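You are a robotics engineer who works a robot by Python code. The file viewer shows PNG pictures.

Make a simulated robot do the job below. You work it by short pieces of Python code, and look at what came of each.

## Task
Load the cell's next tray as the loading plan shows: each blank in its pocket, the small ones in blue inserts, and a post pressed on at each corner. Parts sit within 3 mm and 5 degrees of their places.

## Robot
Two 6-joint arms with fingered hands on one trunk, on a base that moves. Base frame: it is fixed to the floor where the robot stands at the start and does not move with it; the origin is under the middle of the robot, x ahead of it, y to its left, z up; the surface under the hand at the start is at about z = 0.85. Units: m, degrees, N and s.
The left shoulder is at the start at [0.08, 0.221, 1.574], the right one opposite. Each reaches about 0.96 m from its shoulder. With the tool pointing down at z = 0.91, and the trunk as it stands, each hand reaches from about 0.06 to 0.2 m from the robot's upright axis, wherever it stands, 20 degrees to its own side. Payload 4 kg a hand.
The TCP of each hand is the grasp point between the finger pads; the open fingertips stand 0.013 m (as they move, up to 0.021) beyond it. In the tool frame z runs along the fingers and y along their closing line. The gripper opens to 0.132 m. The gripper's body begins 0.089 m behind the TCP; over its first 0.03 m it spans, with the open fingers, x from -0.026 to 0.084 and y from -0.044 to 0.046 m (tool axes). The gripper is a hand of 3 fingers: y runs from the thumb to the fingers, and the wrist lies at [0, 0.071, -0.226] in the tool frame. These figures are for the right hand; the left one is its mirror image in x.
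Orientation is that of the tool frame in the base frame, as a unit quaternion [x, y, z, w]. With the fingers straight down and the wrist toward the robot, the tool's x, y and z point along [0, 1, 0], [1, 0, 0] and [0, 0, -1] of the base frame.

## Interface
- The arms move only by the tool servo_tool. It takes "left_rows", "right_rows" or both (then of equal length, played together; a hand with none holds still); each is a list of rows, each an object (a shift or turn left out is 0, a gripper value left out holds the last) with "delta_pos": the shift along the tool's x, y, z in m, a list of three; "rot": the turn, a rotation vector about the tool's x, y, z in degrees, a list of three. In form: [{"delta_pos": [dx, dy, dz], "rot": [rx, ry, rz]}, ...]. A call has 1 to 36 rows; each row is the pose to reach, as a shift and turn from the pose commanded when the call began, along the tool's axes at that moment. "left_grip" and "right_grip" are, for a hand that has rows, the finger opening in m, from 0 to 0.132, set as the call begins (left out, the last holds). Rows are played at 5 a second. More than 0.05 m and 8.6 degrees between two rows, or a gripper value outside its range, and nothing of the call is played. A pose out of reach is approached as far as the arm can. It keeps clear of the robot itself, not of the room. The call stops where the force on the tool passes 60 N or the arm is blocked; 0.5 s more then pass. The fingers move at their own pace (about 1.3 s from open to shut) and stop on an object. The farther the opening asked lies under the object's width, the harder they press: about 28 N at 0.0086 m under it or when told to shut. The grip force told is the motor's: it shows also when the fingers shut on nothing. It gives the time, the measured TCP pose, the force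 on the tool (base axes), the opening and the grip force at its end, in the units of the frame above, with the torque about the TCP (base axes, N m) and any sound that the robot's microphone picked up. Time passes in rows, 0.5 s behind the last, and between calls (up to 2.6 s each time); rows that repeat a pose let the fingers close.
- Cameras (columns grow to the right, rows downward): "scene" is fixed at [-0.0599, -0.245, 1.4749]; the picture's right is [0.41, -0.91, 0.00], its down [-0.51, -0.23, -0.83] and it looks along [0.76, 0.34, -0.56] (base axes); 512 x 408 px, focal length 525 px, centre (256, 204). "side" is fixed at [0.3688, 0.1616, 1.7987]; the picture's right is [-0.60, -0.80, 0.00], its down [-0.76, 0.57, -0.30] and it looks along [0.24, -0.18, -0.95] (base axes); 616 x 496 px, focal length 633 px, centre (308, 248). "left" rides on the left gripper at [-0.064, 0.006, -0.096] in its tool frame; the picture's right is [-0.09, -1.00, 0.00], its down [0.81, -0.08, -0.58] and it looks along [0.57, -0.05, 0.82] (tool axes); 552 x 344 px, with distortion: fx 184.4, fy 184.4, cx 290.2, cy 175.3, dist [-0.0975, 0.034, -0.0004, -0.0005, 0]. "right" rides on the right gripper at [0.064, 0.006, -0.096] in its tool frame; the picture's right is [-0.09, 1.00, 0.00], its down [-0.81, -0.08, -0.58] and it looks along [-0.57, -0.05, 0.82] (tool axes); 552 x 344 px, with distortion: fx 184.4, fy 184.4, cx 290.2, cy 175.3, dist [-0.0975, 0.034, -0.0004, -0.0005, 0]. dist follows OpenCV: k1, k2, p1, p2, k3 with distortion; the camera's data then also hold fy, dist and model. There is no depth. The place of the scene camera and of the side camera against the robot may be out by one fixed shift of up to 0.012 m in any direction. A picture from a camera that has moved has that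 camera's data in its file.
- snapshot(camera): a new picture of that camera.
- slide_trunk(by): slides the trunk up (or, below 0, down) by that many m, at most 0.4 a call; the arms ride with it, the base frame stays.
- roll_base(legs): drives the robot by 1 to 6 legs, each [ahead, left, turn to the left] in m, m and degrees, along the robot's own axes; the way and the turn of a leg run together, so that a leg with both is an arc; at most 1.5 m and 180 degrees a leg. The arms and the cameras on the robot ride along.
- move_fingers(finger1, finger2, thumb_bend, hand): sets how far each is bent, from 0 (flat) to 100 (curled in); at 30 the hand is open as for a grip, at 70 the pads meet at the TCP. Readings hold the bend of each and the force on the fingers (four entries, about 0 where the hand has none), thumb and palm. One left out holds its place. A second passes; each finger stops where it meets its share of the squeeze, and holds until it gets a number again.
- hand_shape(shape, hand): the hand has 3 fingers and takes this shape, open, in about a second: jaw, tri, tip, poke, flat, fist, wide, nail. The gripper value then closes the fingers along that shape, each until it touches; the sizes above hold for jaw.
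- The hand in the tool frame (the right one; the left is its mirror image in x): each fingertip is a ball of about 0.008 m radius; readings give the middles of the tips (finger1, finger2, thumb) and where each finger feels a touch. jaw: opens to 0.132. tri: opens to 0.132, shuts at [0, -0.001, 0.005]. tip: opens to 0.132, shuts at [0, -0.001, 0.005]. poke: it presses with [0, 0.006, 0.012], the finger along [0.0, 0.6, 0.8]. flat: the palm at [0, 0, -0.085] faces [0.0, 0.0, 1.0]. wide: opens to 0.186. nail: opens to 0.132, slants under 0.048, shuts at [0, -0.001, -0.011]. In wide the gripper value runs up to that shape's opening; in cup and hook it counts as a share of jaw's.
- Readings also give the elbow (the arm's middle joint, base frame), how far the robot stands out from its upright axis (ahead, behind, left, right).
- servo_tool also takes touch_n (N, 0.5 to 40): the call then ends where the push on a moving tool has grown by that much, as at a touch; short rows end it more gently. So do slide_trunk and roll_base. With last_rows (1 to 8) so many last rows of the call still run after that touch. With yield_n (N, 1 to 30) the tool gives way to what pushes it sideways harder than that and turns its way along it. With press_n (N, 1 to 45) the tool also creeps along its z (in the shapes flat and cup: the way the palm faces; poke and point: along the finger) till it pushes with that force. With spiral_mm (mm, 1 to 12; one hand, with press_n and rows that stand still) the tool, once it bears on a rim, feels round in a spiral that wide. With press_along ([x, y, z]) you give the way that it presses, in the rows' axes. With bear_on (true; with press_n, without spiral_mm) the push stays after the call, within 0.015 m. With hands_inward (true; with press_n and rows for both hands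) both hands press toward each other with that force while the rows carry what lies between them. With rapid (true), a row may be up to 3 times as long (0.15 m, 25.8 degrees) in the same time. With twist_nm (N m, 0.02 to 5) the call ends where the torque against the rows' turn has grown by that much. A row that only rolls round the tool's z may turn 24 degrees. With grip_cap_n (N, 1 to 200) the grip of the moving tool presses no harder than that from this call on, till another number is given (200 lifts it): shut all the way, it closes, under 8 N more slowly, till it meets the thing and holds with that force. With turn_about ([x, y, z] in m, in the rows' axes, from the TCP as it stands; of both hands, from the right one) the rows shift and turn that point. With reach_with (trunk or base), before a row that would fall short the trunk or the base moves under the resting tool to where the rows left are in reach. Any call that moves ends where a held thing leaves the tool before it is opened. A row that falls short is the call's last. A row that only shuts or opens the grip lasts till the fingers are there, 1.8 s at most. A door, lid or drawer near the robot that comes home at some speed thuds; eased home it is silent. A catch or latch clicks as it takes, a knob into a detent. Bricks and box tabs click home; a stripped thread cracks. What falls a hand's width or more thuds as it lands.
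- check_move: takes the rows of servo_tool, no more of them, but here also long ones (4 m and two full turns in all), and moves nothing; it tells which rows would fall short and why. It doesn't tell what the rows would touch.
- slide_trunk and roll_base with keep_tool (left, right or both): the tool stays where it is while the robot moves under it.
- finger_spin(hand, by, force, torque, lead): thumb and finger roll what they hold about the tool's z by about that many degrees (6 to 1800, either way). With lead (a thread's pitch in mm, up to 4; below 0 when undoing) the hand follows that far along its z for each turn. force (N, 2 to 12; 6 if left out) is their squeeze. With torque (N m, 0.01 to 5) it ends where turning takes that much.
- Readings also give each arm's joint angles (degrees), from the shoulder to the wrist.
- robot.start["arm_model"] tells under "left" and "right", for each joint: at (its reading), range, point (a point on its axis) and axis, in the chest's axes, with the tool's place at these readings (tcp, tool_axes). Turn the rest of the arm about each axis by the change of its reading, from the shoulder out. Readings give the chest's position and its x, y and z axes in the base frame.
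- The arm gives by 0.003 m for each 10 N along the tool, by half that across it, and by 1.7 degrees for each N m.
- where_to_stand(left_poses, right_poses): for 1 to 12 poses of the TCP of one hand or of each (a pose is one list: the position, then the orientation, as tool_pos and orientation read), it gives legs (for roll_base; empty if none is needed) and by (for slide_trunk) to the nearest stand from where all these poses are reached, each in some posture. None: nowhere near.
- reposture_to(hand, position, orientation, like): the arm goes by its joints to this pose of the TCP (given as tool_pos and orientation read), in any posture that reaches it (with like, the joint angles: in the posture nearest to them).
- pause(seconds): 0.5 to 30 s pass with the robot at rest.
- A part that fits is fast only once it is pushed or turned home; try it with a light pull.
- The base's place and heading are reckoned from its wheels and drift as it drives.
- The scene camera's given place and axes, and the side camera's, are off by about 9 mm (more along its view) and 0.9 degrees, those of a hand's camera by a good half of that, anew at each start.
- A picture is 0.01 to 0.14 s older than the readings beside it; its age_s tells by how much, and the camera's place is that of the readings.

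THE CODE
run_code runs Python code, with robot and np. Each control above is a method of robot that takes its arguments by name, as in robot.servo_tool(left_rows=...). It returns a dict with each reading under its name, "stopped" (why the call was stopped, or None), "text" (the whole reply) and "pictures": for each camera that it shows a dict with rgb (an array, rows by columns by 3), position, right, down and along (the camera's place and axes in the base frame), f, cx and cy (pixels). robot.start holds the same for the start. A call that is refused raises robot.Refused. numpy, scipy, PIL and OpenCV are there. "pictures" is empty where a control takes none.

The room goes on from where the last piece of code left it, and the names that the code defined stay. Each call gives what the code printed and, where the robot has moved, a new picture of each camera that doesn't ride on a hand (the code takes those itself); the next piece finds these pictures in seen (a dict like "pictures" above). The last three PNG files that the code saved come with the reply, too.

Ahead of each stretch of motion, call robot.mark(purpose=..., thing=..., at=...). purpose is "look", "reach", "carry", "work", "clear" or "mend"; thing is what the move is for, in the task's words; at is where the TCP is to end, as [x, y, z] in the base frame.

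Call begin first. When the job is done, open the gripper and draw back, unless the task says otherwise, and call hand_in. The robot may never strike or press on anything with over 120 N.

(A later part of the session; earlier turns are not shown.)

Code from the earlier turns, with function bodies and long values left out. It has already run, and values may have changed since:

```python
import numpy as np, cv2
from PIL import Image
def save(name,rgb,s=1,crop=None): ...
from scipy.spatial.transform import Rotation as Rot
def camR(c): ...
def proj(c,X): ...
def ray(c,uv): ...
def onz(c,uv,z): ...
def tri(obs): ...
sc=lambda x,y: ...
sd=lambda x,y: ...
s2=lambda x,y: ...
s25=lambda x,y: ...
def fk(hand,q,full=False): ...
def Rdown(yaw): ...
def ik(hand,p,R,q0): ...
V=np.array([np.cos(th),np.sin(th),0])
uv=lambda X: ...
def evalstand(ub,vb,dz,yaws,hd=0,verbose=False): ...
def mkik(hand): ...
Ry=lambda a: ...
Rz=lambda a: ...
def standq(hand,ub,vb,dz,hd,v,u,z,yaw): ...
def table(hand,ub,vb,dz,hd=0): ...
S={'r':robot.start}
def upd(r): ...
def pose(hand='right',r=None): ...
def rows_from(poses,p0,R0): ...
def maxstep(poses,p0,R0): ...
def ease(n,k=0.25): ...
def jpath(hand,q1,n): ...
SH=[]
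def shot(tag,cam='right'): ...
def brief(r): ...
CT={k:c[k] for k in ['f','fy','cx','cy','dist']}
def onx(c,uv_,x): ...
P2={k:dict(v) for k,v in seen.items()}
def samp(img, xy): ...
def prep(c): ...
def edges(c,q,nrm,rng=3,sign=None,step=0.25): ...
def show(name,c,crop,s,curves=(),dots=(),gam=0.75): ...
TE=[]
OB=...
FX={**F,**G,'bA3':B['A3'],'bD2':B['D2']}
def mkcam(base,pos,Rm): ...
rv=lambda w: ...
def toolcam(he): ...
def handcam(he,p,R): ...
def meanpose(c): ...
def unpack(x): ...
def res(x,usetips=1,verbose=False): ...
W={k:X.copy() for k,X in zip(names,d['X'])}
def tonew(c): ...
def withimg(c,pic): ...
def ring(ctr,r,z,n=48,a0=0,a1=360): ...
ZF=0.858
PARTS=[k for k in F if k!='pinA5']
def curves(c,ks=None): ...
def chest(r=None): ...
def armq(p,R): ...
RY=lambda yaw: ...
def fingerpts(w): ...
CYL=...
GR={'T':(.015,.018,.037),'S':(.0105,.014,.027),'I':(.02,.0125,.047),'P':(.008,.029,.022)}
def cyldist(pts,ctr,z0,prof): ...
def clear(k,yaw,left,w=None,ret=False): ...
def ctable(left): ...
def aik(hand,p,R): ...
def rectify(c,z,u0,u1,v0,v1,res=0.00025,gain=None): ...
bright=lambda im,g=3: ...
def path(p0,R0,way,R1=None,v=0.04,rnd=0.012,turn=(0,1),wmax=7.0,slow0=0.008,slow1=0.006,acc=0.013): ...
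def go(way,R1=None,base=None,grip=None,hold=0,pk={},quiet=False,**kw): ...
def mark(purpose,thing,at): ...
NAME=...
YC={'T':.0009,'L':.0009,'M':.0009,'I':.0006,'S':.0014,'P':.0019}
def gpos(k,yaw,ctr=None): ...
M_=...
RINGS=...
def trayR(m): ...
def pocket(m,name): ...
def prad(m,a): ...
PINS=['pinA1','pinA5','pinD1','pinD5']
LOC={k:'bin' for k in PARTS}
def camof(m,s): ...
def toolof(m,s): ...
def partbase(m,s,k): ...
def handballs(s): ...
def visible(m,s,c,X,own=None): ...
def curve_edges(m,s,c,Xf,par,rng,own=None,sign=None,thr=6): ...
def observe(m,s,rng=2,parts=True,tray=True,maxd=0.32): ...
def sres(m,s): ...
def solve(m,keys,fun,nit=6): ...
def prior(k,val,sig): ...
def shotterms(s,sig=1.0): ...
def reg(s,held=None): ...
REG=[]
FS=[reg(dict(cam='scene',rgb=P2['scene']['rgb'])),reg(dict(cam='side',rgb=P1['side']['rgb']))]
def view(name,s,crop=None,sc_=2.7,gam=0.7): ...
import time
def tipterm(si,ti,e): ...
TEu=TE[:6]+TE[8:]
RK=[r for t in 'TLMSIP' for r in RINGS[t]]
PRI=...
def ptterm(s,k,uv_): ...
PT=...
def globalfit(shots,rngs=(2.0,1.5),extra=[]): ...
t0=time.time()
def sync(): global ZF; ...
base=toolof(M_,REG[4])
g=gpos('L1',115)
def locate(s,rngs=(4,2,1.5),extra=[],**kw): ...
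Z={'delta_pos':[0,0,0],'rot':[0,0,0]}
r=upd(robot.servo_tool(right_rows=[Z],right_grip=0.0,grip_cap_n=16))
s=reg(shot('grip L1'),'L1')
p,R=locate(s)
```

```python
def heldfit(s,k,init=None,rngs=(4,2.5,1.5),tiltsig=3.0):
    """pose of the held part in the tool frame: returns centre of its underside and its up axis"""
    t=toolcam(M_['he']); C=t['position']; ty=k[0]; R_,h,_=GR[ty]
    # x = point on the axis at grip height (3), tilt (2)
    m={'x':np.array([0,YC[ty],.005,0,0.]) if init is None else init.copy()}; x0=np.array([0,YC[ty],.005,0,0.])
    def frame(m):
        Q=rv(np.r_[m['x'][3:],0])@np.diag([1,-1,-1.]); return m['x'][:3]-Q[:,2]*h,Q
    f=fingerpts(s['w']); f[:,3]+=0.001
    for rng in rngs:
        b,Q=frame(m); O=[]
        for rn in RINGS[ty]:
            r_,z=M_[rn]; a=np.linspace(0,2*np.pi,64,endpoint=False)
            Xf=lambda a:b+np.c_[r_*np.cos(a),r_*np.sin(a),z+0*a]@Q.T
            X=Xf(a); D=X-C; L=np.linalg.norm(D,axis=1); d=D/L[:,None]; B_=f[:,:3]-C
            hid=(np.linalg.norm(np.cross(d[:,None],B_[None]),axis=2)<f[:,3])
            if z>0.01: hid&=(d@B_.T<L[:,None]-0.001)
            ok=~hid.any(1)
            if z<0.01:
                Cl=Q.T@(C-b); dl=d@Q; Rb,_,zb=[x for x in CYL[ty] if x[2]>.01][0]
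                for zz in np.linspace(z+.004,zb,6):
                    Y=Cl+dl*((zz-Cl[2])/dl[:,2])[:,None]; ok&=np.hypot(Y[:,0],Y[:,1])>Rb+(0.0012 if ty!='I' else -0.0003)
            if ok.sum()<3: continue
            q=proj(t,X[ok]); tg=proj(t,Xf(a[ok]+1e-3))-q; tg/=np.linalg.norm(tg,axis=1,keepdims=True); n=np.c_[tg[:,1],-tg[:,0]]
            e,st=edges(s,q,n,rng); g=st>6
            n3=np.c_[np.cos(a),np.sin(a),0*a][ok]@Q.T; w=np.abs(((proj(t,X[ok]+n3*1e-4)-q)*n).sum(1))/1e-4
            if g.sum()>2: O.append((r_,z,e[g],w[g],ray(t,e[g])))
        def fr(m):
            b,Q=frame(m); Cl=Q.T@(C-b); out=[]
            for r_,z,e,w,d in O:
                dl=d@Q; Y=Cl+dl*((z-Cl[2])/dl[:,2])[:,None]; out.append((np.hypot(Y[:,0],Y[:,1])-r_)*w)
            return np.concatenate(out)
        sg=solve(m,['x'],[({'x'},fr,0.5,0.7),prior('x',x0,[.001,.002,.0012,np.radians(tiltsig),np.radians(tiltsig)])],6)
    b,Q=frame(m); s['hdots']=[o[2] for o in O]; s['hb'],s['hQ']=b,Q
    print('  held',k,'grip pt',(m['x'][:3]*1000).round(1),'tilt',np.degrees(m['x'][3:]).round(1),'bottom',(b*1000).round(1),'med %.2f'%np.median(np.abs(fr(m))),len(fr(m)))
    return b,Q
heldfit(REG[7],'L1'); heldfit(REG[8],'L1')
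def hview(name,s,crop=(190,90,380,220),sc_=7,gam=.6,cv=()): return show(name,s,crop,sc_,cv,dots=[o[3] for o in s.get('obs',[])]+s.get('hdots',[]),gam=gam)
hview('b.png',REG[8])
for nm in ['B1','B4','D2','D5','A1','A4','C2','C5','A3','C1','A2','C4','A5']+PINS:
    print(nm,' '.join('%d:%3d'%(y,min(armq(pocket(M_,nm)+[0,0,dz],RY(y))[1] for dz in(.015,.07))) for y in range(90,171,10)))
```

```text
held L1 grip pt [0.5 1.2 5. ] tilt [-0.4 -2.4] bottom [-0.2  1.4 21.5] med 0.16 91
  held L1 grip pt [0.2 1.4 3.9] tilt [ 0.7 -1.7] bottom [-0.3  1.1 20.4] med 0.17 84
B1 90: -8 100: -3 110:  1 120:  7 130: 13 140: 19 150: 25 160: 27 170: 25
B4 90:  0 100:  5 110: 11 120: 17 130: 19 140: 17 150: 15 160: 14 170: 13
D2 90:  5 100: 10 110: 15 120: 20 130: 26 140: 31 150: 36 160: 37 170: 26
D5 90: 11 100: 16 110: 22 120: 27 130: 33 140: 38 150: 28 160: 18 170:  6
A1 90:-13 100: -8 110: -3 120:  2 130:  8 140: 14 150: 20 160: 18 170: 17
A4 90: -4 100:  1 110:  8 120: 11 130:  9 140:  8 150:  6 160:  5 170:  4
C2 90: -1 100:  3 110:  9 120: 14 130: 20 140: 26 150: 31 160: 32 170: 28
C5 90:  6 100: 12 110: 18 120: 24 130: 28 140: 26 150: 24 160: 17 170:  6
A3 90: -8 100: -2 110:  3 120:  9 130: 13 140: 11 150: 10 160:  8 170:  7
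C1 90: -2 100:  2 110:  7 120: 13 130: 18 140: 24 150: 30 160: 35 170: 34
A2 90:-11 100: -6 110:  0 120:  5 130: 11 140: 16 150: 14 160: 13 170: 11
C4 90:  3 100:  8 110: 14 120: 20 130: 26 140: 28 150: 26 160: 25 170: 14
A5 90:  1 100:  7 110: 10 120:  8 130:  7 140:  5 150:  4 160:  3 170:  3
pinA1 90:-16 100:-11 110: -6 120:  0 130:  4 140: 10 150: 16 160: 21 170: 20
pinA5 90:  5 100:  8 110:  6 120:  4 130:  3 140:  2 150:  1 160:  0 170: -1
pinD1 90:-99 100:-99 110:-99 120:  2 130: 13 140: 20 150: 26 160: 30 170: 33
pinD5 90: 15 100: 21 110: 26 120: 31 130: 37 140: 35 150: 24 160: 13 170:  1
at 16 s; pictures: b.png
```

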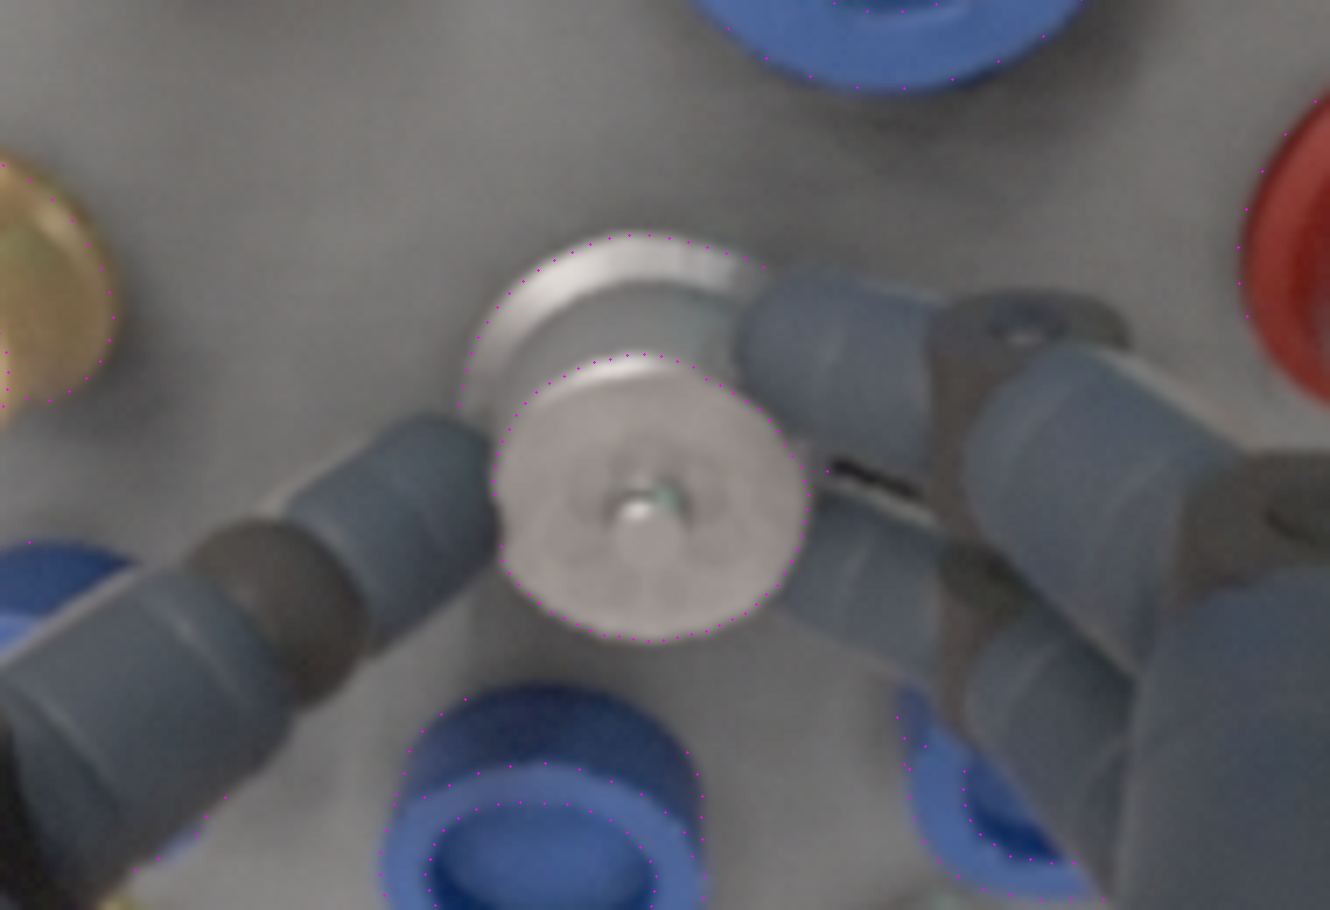

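```python
DEPTH=0.007
def over(nm,yaw,hb,gap):
    """TCP place with the held part's underside 'gap' over the tray top at that pocket"""
    return pocket(M_,nm)+[0,0,gap]-RY(yaw)@hb
hb=REG[8]['hb']; p0=pose()[0]; e=over('B4',125,hb,0.010)
mark('carry',NAME['L'],over('B4',125,hb,-DEPTH))
r=go([np.r_[p0[:2],0.935],np.r_[e[:2],0.935],e],RY(125),pk=dict(turn=(.15,.85)))
s=reg(shot('over B4'),'L1'); p,R=locate(s); hb,hQ=heldfit(s,'L1')
print('bottom - pocket',(p+R@hb-pocket(M_,'B4'))*1000)
view('a.png',s,gam=.55); hview('b.png',s)
```

```text
rows 10 margin 18 err [-2.4  2.1  1.3] [-0.01  0.11  0.14]
t 18.5 stop None p [0.6834 0.1763 0.9009] F [-0.2, 0.0, -1.2] M [0.0, -0.02, -0.03] w 0.0226 gf 16.1 ff [7.3, 8.9, 0.0, 0.0, 15.3, 0.1]
  loc over B4 706 med 0.28 dp [-1.5 -0.2  0.7] [ 0.01  0.02 -0.11] sig [0.07 0.09 0.07]
  held L1 grip pt [0.4 1.1 3.1] tilt [ 0.3 -0.5] bottom [ 0.2  1.  19.6] med 0.25 80
bottom - pocket [-4.3864  1.7775 12.8216]
at 19 s; pictures: scene, side, a.png, b.png
```

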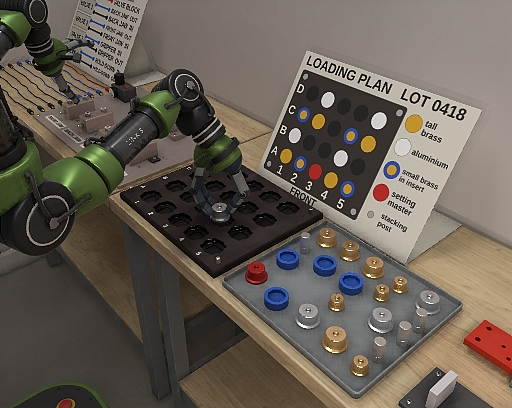

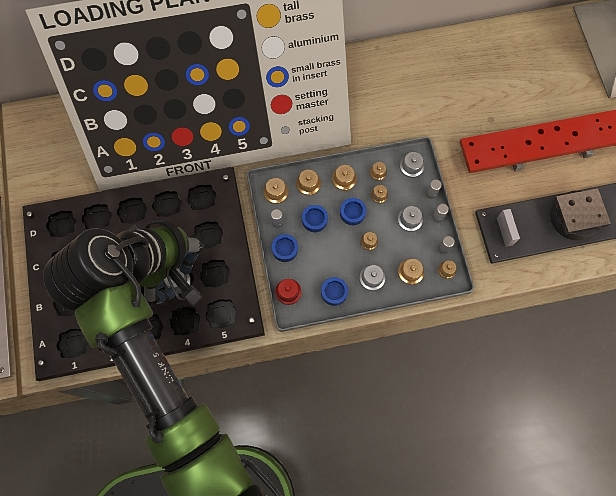

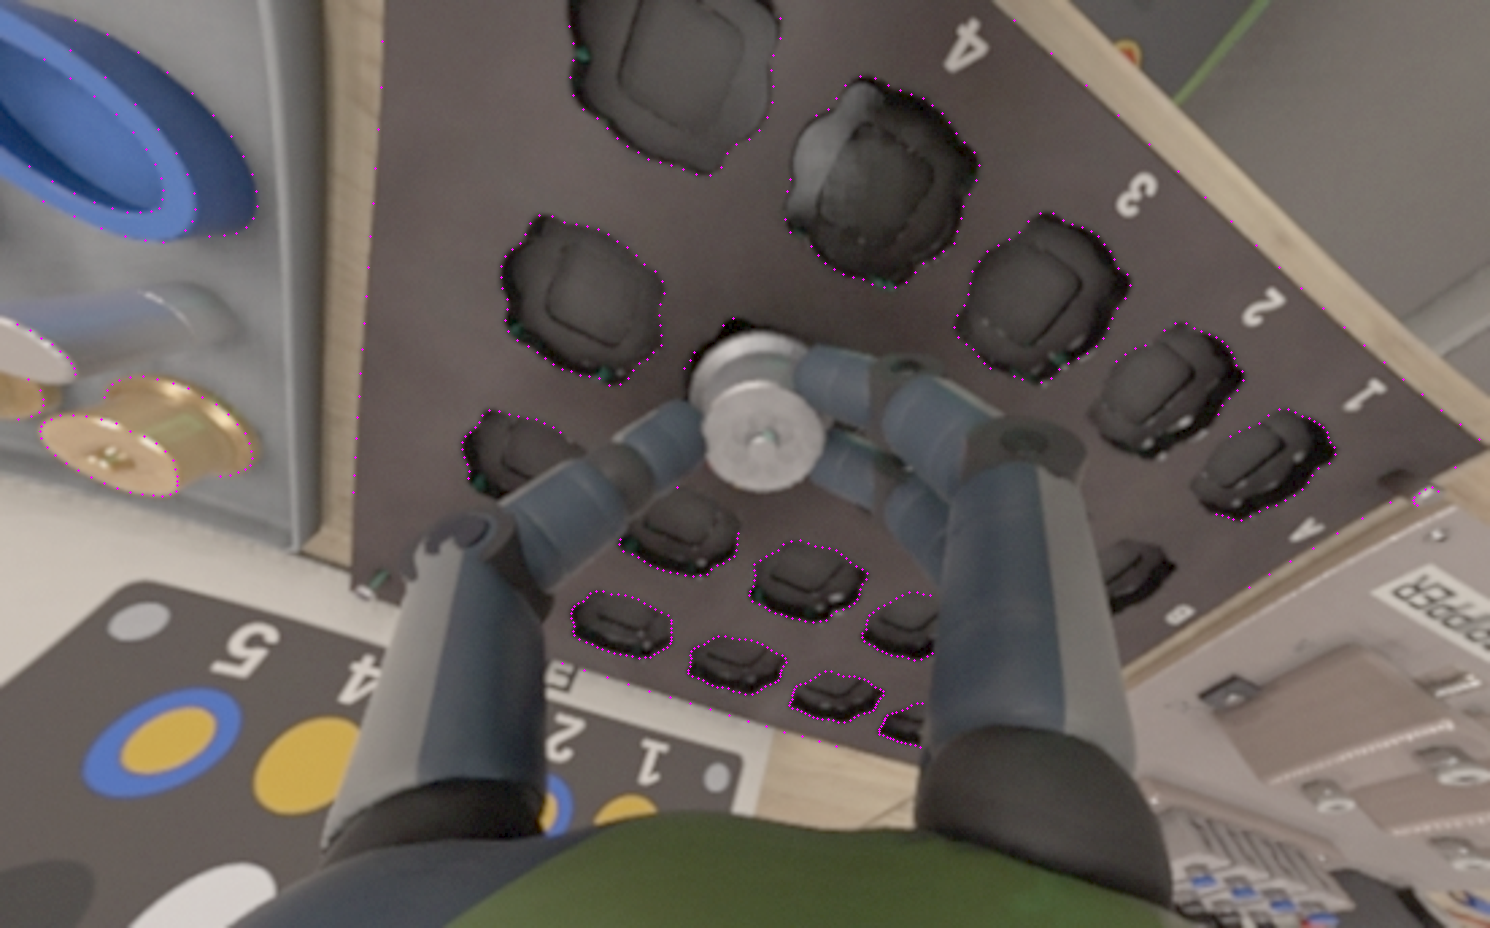

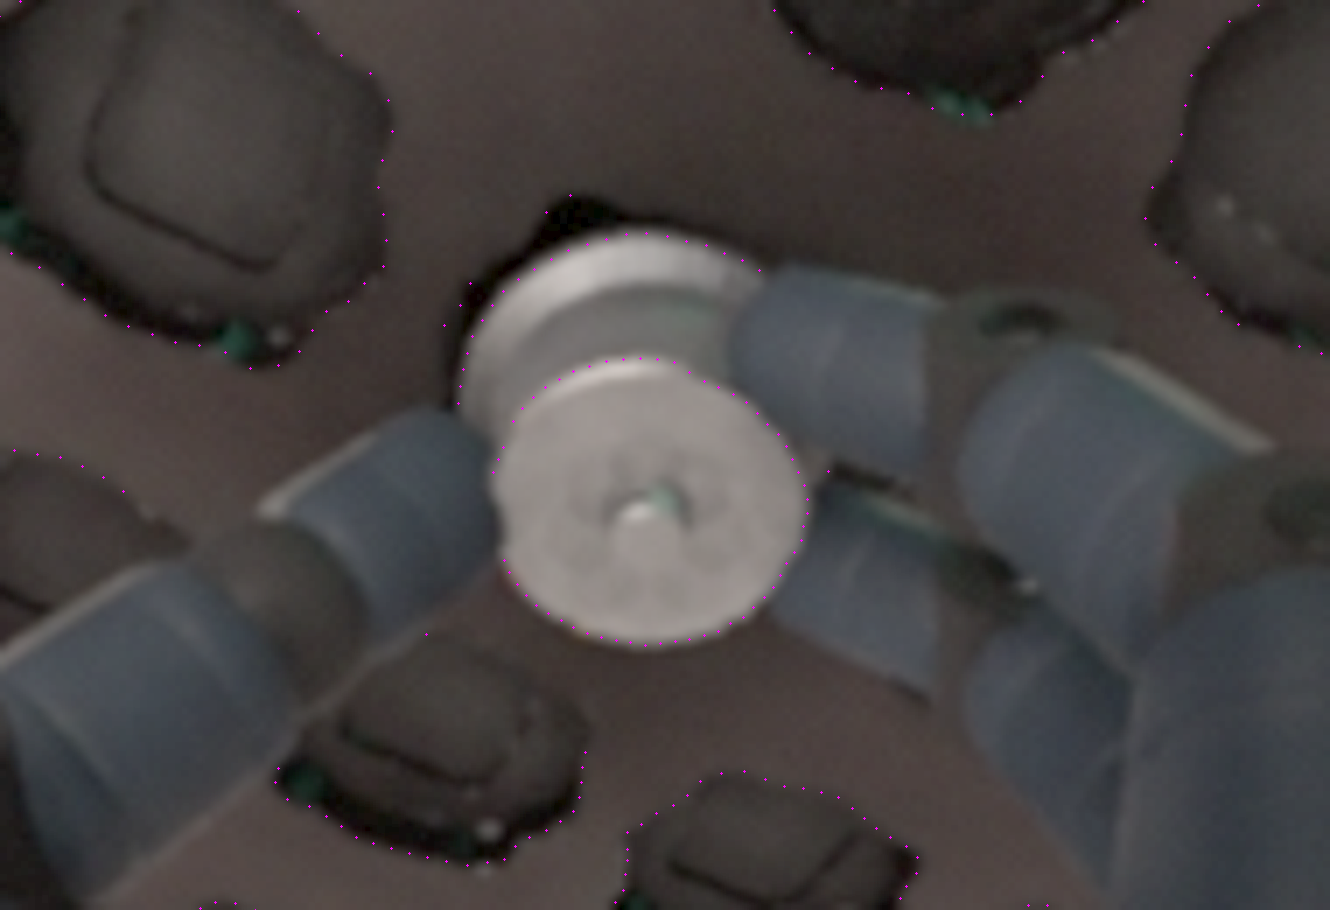

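```python
globalfit(REG[:8]+[REG[9]],(1.5,1.5)); sync()
s=REG[9]; p,R=toolof(M_,s); hb,hQ=heldfit(s,'L1'); print('bottom - pocket',(p+R@hb-pocket(M_,'B4'))*1000)
heldfit(REG[7],'L1'); p7,R7=toolof(M_,REG[7]); print('true bottom in tool',R7.T@(np.r_[W['L1'][:2],ZF]-p7)*1000)
print(S['r']['chest position'],S['r']['chest axes'])
```

```text
0 start 305 0.15 [-0.1 -0.1 -0.3] [-0.01  0.   -0.02]
1 ready0 737 0.15 [0.1 0.1 0.2] [-0.02 -0.02  0.03]
2 ready1 1378 0.17 [-0.8  0.3 -0.2] [0.02 0.12 0.05]
3 ready2 1045 0.18 [ 0.4 -0.3 -0.4] [-0.02  0.01 -0.01]
4 hover L1 919 0.19 [ 1.3 -0.3  0.1] [-0.   -0.05  0.01]
5 None 562 0.15
6 None 1132 0.2
7 at L1 757 0.24 [0.2 0.6 0.5] [ 0.06 -0.02 -0.07]
9 over B4 709 0.24 [-1.1 -0.3  0.2] [-0.01  0.01 -0.09]
he [-2.3694  6.7844 -9.5117] [ 0.2193  0.3937 -0.1481] [0.3907 0.2926 0.566 ]
tray [ 739.32  212.35  868.37 -438.22] [0.75 0.56 0.81 2.44]
pitch [55.9  64.23] [0.14 0.16]
shape [22.57 -0.61 -0.82 -0.29  0.85 -0.03 -0.25] [0.06 0.05 0.05 0.05 0.05 0.05 0.04]
pin [155.79 117.65  11.39   3.69] [0.43 0.33 0.23 0.13]
rim [169.65 169.44 138.11 138.86] [0.59 0.45 0.51 0.36]
zf [856.56] [0.86]
Ttop [15.42 21.79] [0.09 0.33]
Tfl [20.15  2.82] [0.11 0.34]
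Ltop [15.1  21.87] [0.07 0.32]
Lfl [20.12  2.82] [0.08 0.34]
Mtop [15.29 21.49] [0.11 0.37]
Mfl [20.15 -0.69] [0.18 0.65]
Stop [10.47 18.02] [0.07 0.37]
Sfl [13.93  2.5 ] [0.11 0.44]
Itop [20.63 14.98] [0.07 0.29]
Iin [14.58 14.4 ] [0.07 0.29]
Ibot [20.75  0.  ] [0.13 0.1 ]
Ptop [ 8.69 37.61] [0.07 0.32]
  held L1 grip pt [0.2 1.1 3.7] tilt [ 0.2 -0.4] bottom [ 0.1  1.  20.2] med 0.25 80
bottom - pocket [-4.4202  1.8197 12.5708]
  held L1 grip pt [0.3 1.2 5.7] tilt [-0.3 -2.3] bottom [-0.4  1.3 22.1] med 0.14 91
true bottom in tool [-0.2828  1.1575 22.8739]
[0.3136, 0.5162, 1.4638] [[0.9092, -0.4163, -0.0017], [0.4163, 0.9092, -0.0004], [0.0017, -0.0004, 1.0]]
at 19 s; pictures: none, as the robot has not moved
```

```python
def lower(p,R,hb,tgt,R1,depth,above=0.004,step=0.0025,**kw):
    """line the held part's underside up with tgt on the way down, then sink till it touches"""
    e=tgt-R1@hb; top=e[2]+above; d=np.linalg.norm(np.r_[e[:2],top]-p)
    n=max(2,int(np.ceil(d/0.0045))); w=Rot.from_matrix(R.T@R1).as_rotvec(); ps=[]
    for i in range(1,n+1):
        f=min(1,i/(n-0.5)); ps.append((np.r_[p[:2]+(e[:2]-p[:2])*f,p[2]+(top-p[2])*i/n],R@rv(w*f)))
    m=int(np.ceil((above+depth)/step))
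    ps+=[(np.r_[e[:2],top-(above+depth)*i/m],R1) for i in range(1,m+1)]
    r=upd(robot.servo_tool(right_rows=rows_from(ps,p,R),**kw)); brief(r); return r
r=lower(p,R,hb,pocket(M_,'B4'),RY(125),0.012,touch_n=3)
print(r['text'][:400])
s=reg(shot('in B4'),'L1'); p,R=locate(s); hb,hQ=heldfit(s,'L1')
print('bottom - pocket',(p+R@hb-pocket(M_,'B4'))*1000); hview('b.png',s)
```

```text
t 20.9 stop stopped in row 10 (right hand): the force on the tool changed by as much as was asked; the commanded pose now lies on the row's line, as far along as the tool got p [0.6889 0.1722 0.8822] F [-1.4, 0.4, 0.5] M [0.06, 0.03, -0.02] w 0.0231 gf 15.6 ff [8.9, 9.2, 0.0, 0.1, 15.7, 0.1]
time: 20.9
left_tool_pos: [0.9491, 0.7137, 1.0085]
left_orientation: [0.607, 0.647, 0.336, 0.316]
left_contact_force: [0.6, 0.2, -0.2]
left_moment: [-0.02, 0.0, 0.01]
left_gripper_width: 0.1322
left_grasp_force: 0.1
left_shape: jaw
left_bend: [30.0, 30.0, 30.0]
left_finger forces: [0.1, 0.0, 0.0, 0.0, 0.0, 0.0]
left_fingertips: [[-0.0123, 0.0741, 0.0049], [0.0119, 0.0735, 0.0056], [-0.0002, -0.075
  loc in B4 633 med 0.27 dp [-0.4  0.3  0.8] [-0.02 -0.02 -0.05] sig [0.06 0.08 0.06]
  held L1 grip pt [0.2 1.3 3.7] tilt [ 0.4 -1.2] bottom [-0.2  1.2 20.2] med 0.26 83
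bottom - pocket [ 1.2775 -0.4186 -5.4715]
at 21 s; pictures: scene, side, b.png
```

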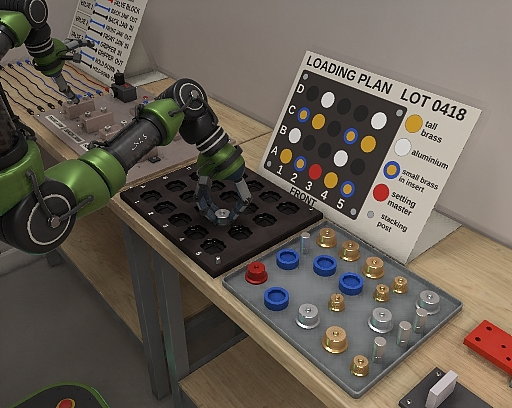

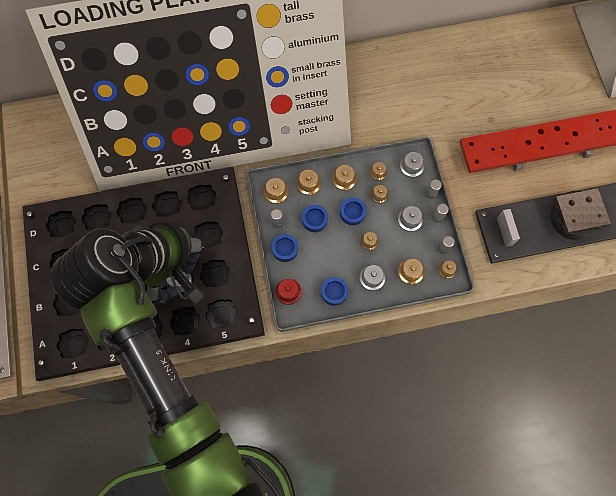

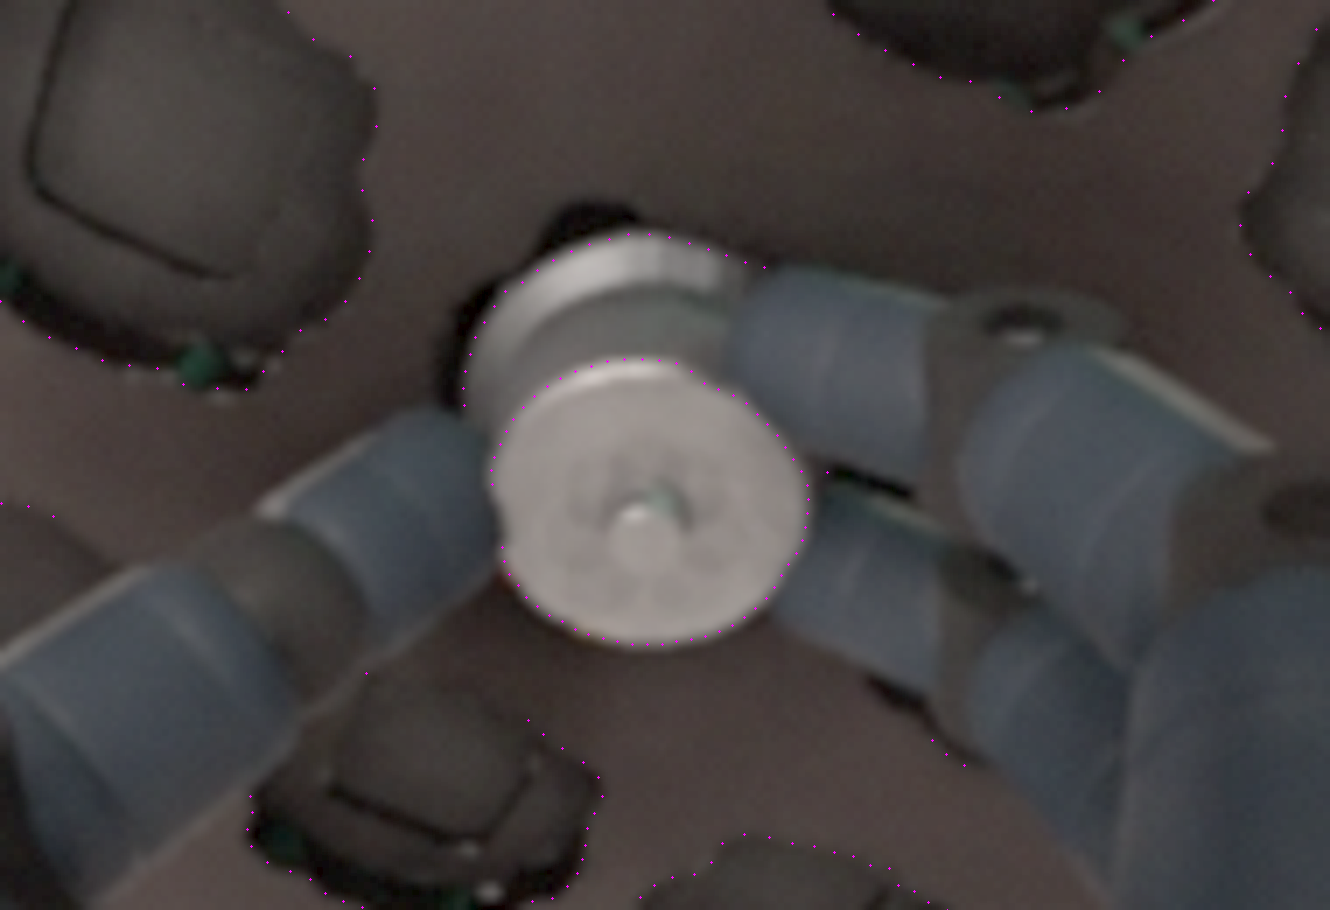

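```python
cm=lambda i:camof(M_,REG[i])
X,rr=tri([(cm(4),np.array([1183,135])/2.7),(cm(7),np.array([1355,125])/2.7),(cm(2),np.array([567,47])/2.5),(cm(5),(200+117/5,200+400/5)),(cm(6),sd(232,1230))]); print(uv(X),X[2]-ZF,rr)
X2,rr=tri([(cm(9),np.array([298,550])/2.7),(cm(2),np.array([496,395])/2.5),(cm(5),(200+630/5,200+97/5)),(cm(6),sd(50,283))]); print(uv(X2),X2[2]-ZF,rr)
for i,q in ((9,[(268,40),(285,300),(298,540)]),(7,[(1345,150),(1240,290),(1130,430)]),(4,[(1170,165),(1025,375)])):
    print(i,[uv(onz(cm(i),np.array(q)/2.7,ZF+h))[:,0].round(4) for h in(.004,.008,.012)])
bc=uv(onz(cm(6),[sd(52,280),sd(1130,77),sd(1395,990),sd(232,1232)],ZF+.007)); print(bc)
print({k:uv(W[k])[0,:2].round(3).tolist() for k in PARTS})
```

```text
[[0.3159 0.4398 0.8643]] 0.00773658165144675 [array([0.1, 0.7]), array([-2.8,  3.5]), array([-0.7, -0.4]), array([-1.1,  0.3]), array([ 0.5, -0.2])]
[[0.3206 0.7015 0.8662]] 0.009669722223999089 [array([ 0.7, -0. ]), array([-2. ,  1.2]), array([-0.8,  1.3]), array([-1.4,  0.8])]
9 [array([0.3133, 0.3135, 0.3157]), array([0.3164, 0.3166, 0.3188]), array([0.3195, 0.3198, 0.3218])]
7 [array([0.3215, 0.3254, 0.3267]), array([0.3178, 0.3215, 0.3228]), array([0.3141, 0.3177, 0.319 ])]
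4 [array([0.3198, 0.3172]), array([0.3172, 0.3147]), array([0.3146, 0.3121])]
[[0.3175 0.7044 0.8636]
 [0.0152 0.7069 0.8636]
 [0.0131 0.4429 0.8636]
 [0.3167 0.4393 0.8636]]
{'T1': [0.28, 0.664], 'T2': [0.225, 0.668], 'T3': [0.166, 0.664], 'T4': [0.097, 0.491], 'S1': [0.11, 0.665], 'S2': [0.117, 0.626], 'S3': [0.15, 0.552], 'S4': [0.041, 0.483], 'L1': [0.222, 0.543], 'L2': [0.159, 0.493], 'L3': [0.078, 0.575], 'L4': [0.053, 0.665], 'M': [0.291, 0.496], 'I1': [0.284, 0.565], 'I2': [0.228, 0.604], 'I3': [0.166, 0.604], 'I4': [0.222, 0.482], 'P1': [0.287, 0.612], 'P2': [0.033, 0.612], 'P3': [0.033, 0.57], 'P4': [0.038, 0.518]}
at 21 s; pictures: none, as the robot has not moved
```

```python
BINUV=(0.014,0.3175,0.441,0.7055)
for t in 'TLM': GR[t]=(.015,.017,.035); CYL[t]=[(.0201,0,.005),(.0152,0,.0218),(.0035,0,.025)]
GR['M']=(.015,.0178,.035)
def clear(k,yaw,left,w=None):
    R_,h,w0=GR[k[0]]; f=fingerpts(w or w0); R=RY(yaw)
    p=gpos(k,yaw); pts=np.c_[f[:,:3]@R.T+p,f[:,3]]
    cl={j:cyldist(pts,W[j],ZF,CYL[j[0]]) for j in left if j!=k}
    q=uv(pts[:,:3]); dw=np.min(np.abs(np.c_[q[:,0]-BINUV[0],q[:,0]-BINUV[1],q[:,1]-BINUV[2],q[:,1]-BINUV[3]]),1)
    cl['wall']=(np.hypot(np.maximum(dw-.0012,0),np.maximum(q[:,2]-ZF-.0085,0))-pts[:,3]).min()
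    j=min(cl,key=cl.get); m=min(armq(p,R)[1],armq(p+[0,0,.06],R)[1])
    return cl[j]*1000,j,m
ys=np.arange(40,161,10)
def ctable(left,which=None):
    print('    ',' '.join('%8d'%y for y in ys))
    for k in which or left:
        print('%-4s'%k,' '.join('%8s'%(lambda c:'%.0f/%s'%(c[0],c[1][:2]) if c[2]>3 else '.')(clear(k,y,left)) for y in ys))
left=[k for k in PARTS if k!='L1']
ctable(left,[k for k in left if k[0] in 'TLM'])
l2=[k for k in left if k[0] not in 'TLM']; ctable(l2)
```

```text
40       50       60       70       80       90      100      110      120      130      140      150      160
T1          .        .        .     3/T2    -1/T2    -3/T2    -3/T2    -0/T2     4/T2     5/P1    -2/P1    -7/P1    -8/P1
T2          .        .    -0/T1    -2/T1    -2/T1    -0/T3    -1/T1    -2/T1    -2/T1     0/T1     5/T1     5/I2        .
T3          .     4/T2     1/T2     0/T2     2/T2     3/T2     1/T2     1/T2     3/T2     7/T2     6/I3        .        .
T4          .     6/L2     3/L2     2/L2     3/L2     5/L2     2/L2     2/P4     2/P4     7/P4        .        .    13/wa
L2          .        .     8/I4     5/T4     2/T4     1/T4     3/T4     6/I4     5/I4     6/I4        .        .     8/S3
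L3       6/P4     8/P3     1/P3    -7/P3   -14/P3   -13/P3    -6/P3     2/P3    -3/P2    -6/P2        .        .    11/P2
L4          .        .        .     5/S1     5/wa     5/wa     5/wa     5/S1     7/S1    10/S1        .        .     6/P2
M           .        .        .        .     1/wa     1/wa     1/wa     1/wa     1/wa     1/wa     1/wa     2/wa        .
           40       50       60       70       80       90      100      110      120      130      140      150      160
S1          .     9/wa    11/wa    14/wa    13/S2    10/S2     7/S2     4/S2    -0/S2    -4/S2    -5/S2        .        .
S2       0/S1     4/S1     4/I3     1/I3    -1/I3    -1/I3    -1/I3     1/I3     0/I3    -1/I3    -1/I3        .        .
S3          .        .     1/I3     4/I3     8/I3    12/I3    15/I3    19/I3    23/I3    21/I3    17/I3        .        .
S4      -4/P4     1/P4    -0/wa    -1/wa    -2/wa    -2/wa    -2/wa    -1/wa    -0/wa        .        .    -3/P4    -9/P4
I1          .        .        .        .    -5/wa    -4/wa    -5/wa    -5/wa    -5/wa    -4/wa    -3/wa    -0/wa        .
I2          .        .    -5/P1    -7/P1    -3/P1    -5/P1    -7/P1    -2/P1     3/I1     3/I1     1/I1     2/I1        .
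I3          .     2/I2    -2/I2    -3/I2    -3/I2    -0/I2    -3/I2    -5/S2    -4/S2    -0/S2     6/S2        .        .
I4          .        .        .    19/wa    25/wa    20/wa    14/wa    10/wa     6/wa     3/wa     1/wa        .        .
P1          .        .        .        .    13/I2    13/I2    12/I1    10/I1     8/I1     7/I1     6/I1     6/I1        .
P2       9/P3    11/wa    11/wa    11/wa    11/wa    11/wa    11/wa    11/wa     7/P3     2/P3        .        .    -7/P3
P3      -3/P2     2/P2     7/P2    10/P2    11/wa    11/wa    11/wa    11/wa    11/wa     8/P4        .        .    -2/P2
P4       9/P3    11/wa    11/wa    11/wa    11/wa    10/S4     7/S4     5/S4     3/S4        .        .     3/S4     2/P3
at 21 s; pictures: none, as the robot has not moved
```

```python
LOG=[]
CUR={'base':None}
def base():
    return CUR['base'] or pose()
def look(tag,held=None,**kw):
    s=reg(shot(tag),held); p,R=locate(s,**kw); CUR['base']=(p,R); CUR['s']=s
    if CUR.get('aim') is not None:
        a,Ra,p0=CUR['aim']; LOG.append((tag,p0,a,p.copy())); print('  arrival error',((p-a)*1000).round(1),np.degrees(Rot.from_matrix(R@Ra.T).as_rotvec()).round(2)); CUR['aim']=None
    return s,p,R
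def play(ps,lead=0,grip=None,**kw):
    p0,R0=base(); mm=min(armq(p,R)[1] for p,R in ps)
    if mm<0.5: raise Exception('joint margin %.1f'%mm)
    if grip is not None: kw['right_grip']=float(grip)
    r=upd(robot.servo_tool(right_rows=[Z]*lead+rows_from(ps,p0,R0),**kw))
    CUR['aim']=(ps[-1][0],ps[-1][1],p0); CUR['base']=None if r['stopped'] else ps[-1]
    print('rows',len(ps),'margin %.0f'%mm,end=' '); brief(r)
    for ln in r['text'].split('\n'):
        if 'sound' in ln or 'heard' in ln: print('  ',ln)
    return r
def placed(k,nm,depth=0.0065):
    LOC[k]=nm; M_[k+'@']=pocket(M_,nm)-[0,0,depth]
def reach(k,yaw,prev=None,hz=0.912,tz=0.932,grip=None):
    p0,R0=base(); g=gpos(k,yaw); w=grip or GR[k[0]][2]
    ps=path(p0,R0,[np.r_[p0[:2],tz],np.r_[g[:2],tz],np.r_[g[:2],hz]],RY(yaw),turn=(.15,.9),rnd=0.010)
    mark('reach',NAME[k[0]],g)
    r=play(ps,lead=1 if prev else 0,grip=w)
    if prev: placed(*prev)
    assert not r['stopped']
    return look('hover '+k)
CUR['base']=toolof(M_,REG[10])
s,p,R=reach('M',125,prev=('L1','B4'))
view('a.png',s)
```

```text
rows 8 margin 11 t 24.2 stop None p [0.5742 0.0458 0.9124] F [0.7, -0.6, -0.2] M [0.01, 0.0, 0.03] w 0.0342 gf 0.0 ff [0.0, 0.1, 0.1, 0.0, 0.0, 0.0]
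  loc hover M 702 med 0.23 dp [0.6 0.5 0.2] [ 0.08 -0.05 -0.02] sig [0.11 0.11 0.13]
  arrival error [ 1.4 -1.1  0.3] [0.09 0.05 0.22]
at 24 s; pictures: scene, side, a.png
```

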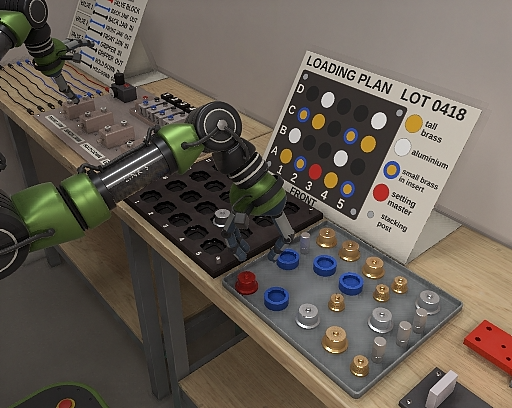

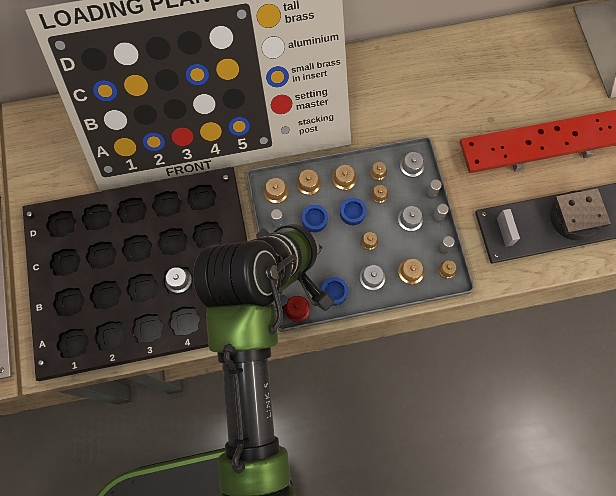

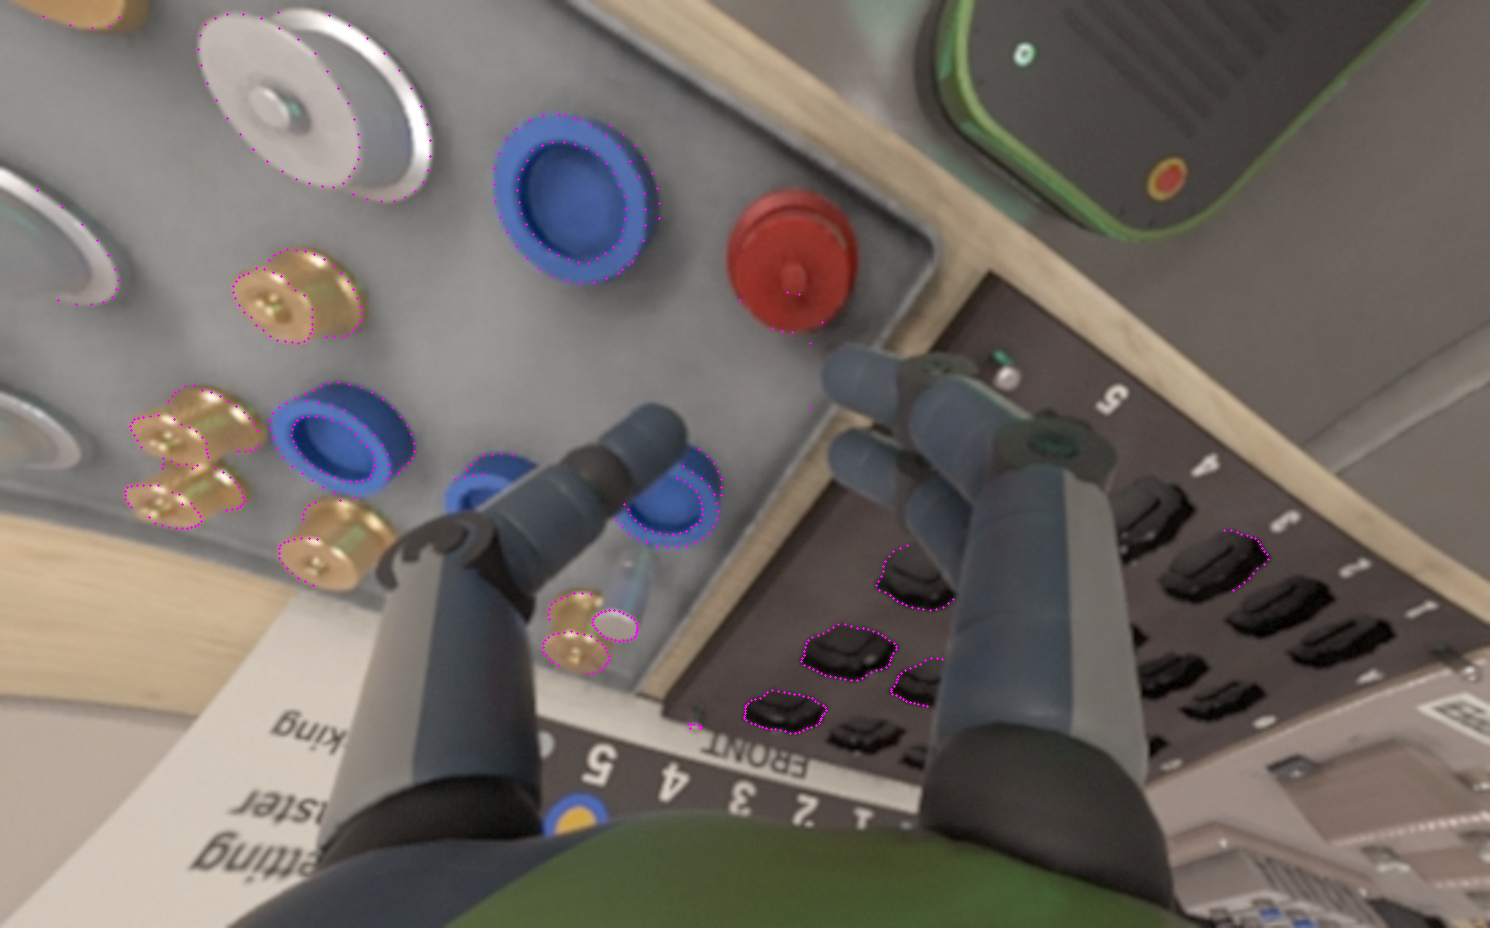

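```python
print(S['r']['text'])
def fitpart(s,k,guess=None,rngs=(4,2.5,1.5),z=None):
    """refit one part's place from one picture"""
    key=k if s['loc'][k]=='bin' else k+'@'
    if guess is not None: M_[key][:2]=guess[:2]
    old=M_[key].copy(); keep=s.get('obs')
    for rng in rngs:
        observe(M_,s,rng,tray=False); s['obs']=[o for o in s['obs'] if o[1]==k]
        sg=solve(M_,[key],[({key},lambda m:sres(m,s),0.5,1.0),prior(key,old,[.01,.01,.003][:len(old)])],6)
    r_=sres(M_,s); print('  fit',k,'moved',((M_[key]-old)*1000).round(1),len(r_),'med %.2f'%(np.median(np.abs(r_)) if len(r_) else -1)); s['obs']=keep
    if key==k: W[k][:2]=M_[k]
    return len(r_),(np.median(np.abs(r_)) if len(r_) else 9)
Mold=M_['M'].copy()
gs=onz(camof(M_,s),np.array([793,278])/2.7,ZF+.025)[0]; fitpart(s,'M',gs); print(uv(W['M']),(M_['M']-Mold)*1000)
p,R=locate(s); CUR['base']=(p,R)
sv={k:M_[k].copy() for k in PARTS}
for k in ['I4','L2','S3','I3','I1','P1','T1']:
    fitpart(s,k); M_[k]=sv[k].copy()
sync()
a=np.hstack([show(None,P2['scene'],(200,200,480,408),3),show(None,seen['scene'],(200,200,480,408),3)]); Image.fromarray(a).save('a.png')
view('b.png',s)
```

```text
time: 24.2
left_tool_pos: [0.9489, 0.7135, 1.0089]
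left_orientation: [0.607, 0.647, 0.336, 0.316]
left_contact_force: [0.4, 0.3, -0.7]
left_moment: [-0.04, 0.0, 0.01]
left_gripper_width: 0.1322
left_grasp_force: 0.2
left_shape: jaw
left_bend: [30.0, 30.0, 30.0]
left_finger forces: [0.0, 0.0, 0.0, 0.1, 0.1, 0.0]
left_fingertips: [[-0.0123, 0.0741, 0.0049], [0.0119, 0.0735, 0.0056], [-0.0002, -0.0751, 0.0039]]
left_joint angles: [28.2, -5.4, 0.0, 120.4, 0.1, -100.2, 0.1]
left_elbow: [0.4746, 0.6867, 1.0835]
right_tool_pos: [0.5742, 0.0458, 0.9124]
right_orientation: [-0.085, 0.996, 0.0, -0.001]
right_contact_force: [0.7, -0.6, -0.2]
right_moment: [0.01, 0.0, 0.03]
right_gripper_width: 0.0342
right_grasp_force: 0.0
right_shape: jaw
right_bend: [60.0, 59.0, 59.0]
right_finger forces: [0.0, 0.1, 0.1, 0.0, 0.0, 0.0]
right_fingertips: [[0.0122, 0.0249, 0.0052], [-0.0118, 0.0254, 0.0055], [-0.0004, -0.0264, 0.0037]]
right_joint angles: [7.0, -9.3, 0.0, 114.1, -29.7, -77.7, -132.0]
right_elbow: [0.2704, 0.2946, 1.0859]
right joints allow a turn about the tool's z of: [60.0, -30.0]
trunk travel left (down, up): [-0.717, 0.123]
robot x, y, heading: [0.3099, 0.5189, -24.6]
stands out: [0.558, 0.29, 0.488, 0.38]
chest position: [0.3135, 0.516, 1.4634]
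chest axes: [[0.9092, -0.4163, -0.0014], [0.4163, 0.9092, -0.0002], [0.0014, -0.0004, 1.0]]
  fit M moved [0.8 0.2] 44 med 0.18
[[0.2826 0.4675 0.8821]] [-29.5342   4.703 ]
  loc hover M 740 med 0.23 dp [0.6 0.5 0.2] [ 0.08 -0.05 -0.02] sig [0.1  0.1  0.12]
  fit I4 moved [-0.   0.1] 78 med 0.20
  fit L2 moved [ 0.  -0.1] 51 med 0.13
  fit S3 moved [ 0.1 -0.1] 49 med 0.18
  fit I3 moved [-0.1  0.1] 78 med 0.22
  fit I1 moved [-0.2 -0.1] 50 med 0.14
  fit P1 moved [-0.4 -0.6] 32 med 0.26
  fit T1 moved [-0.7 -0. ] 40 med 0.20
at 24 s; pictures: a.png, b.png
```

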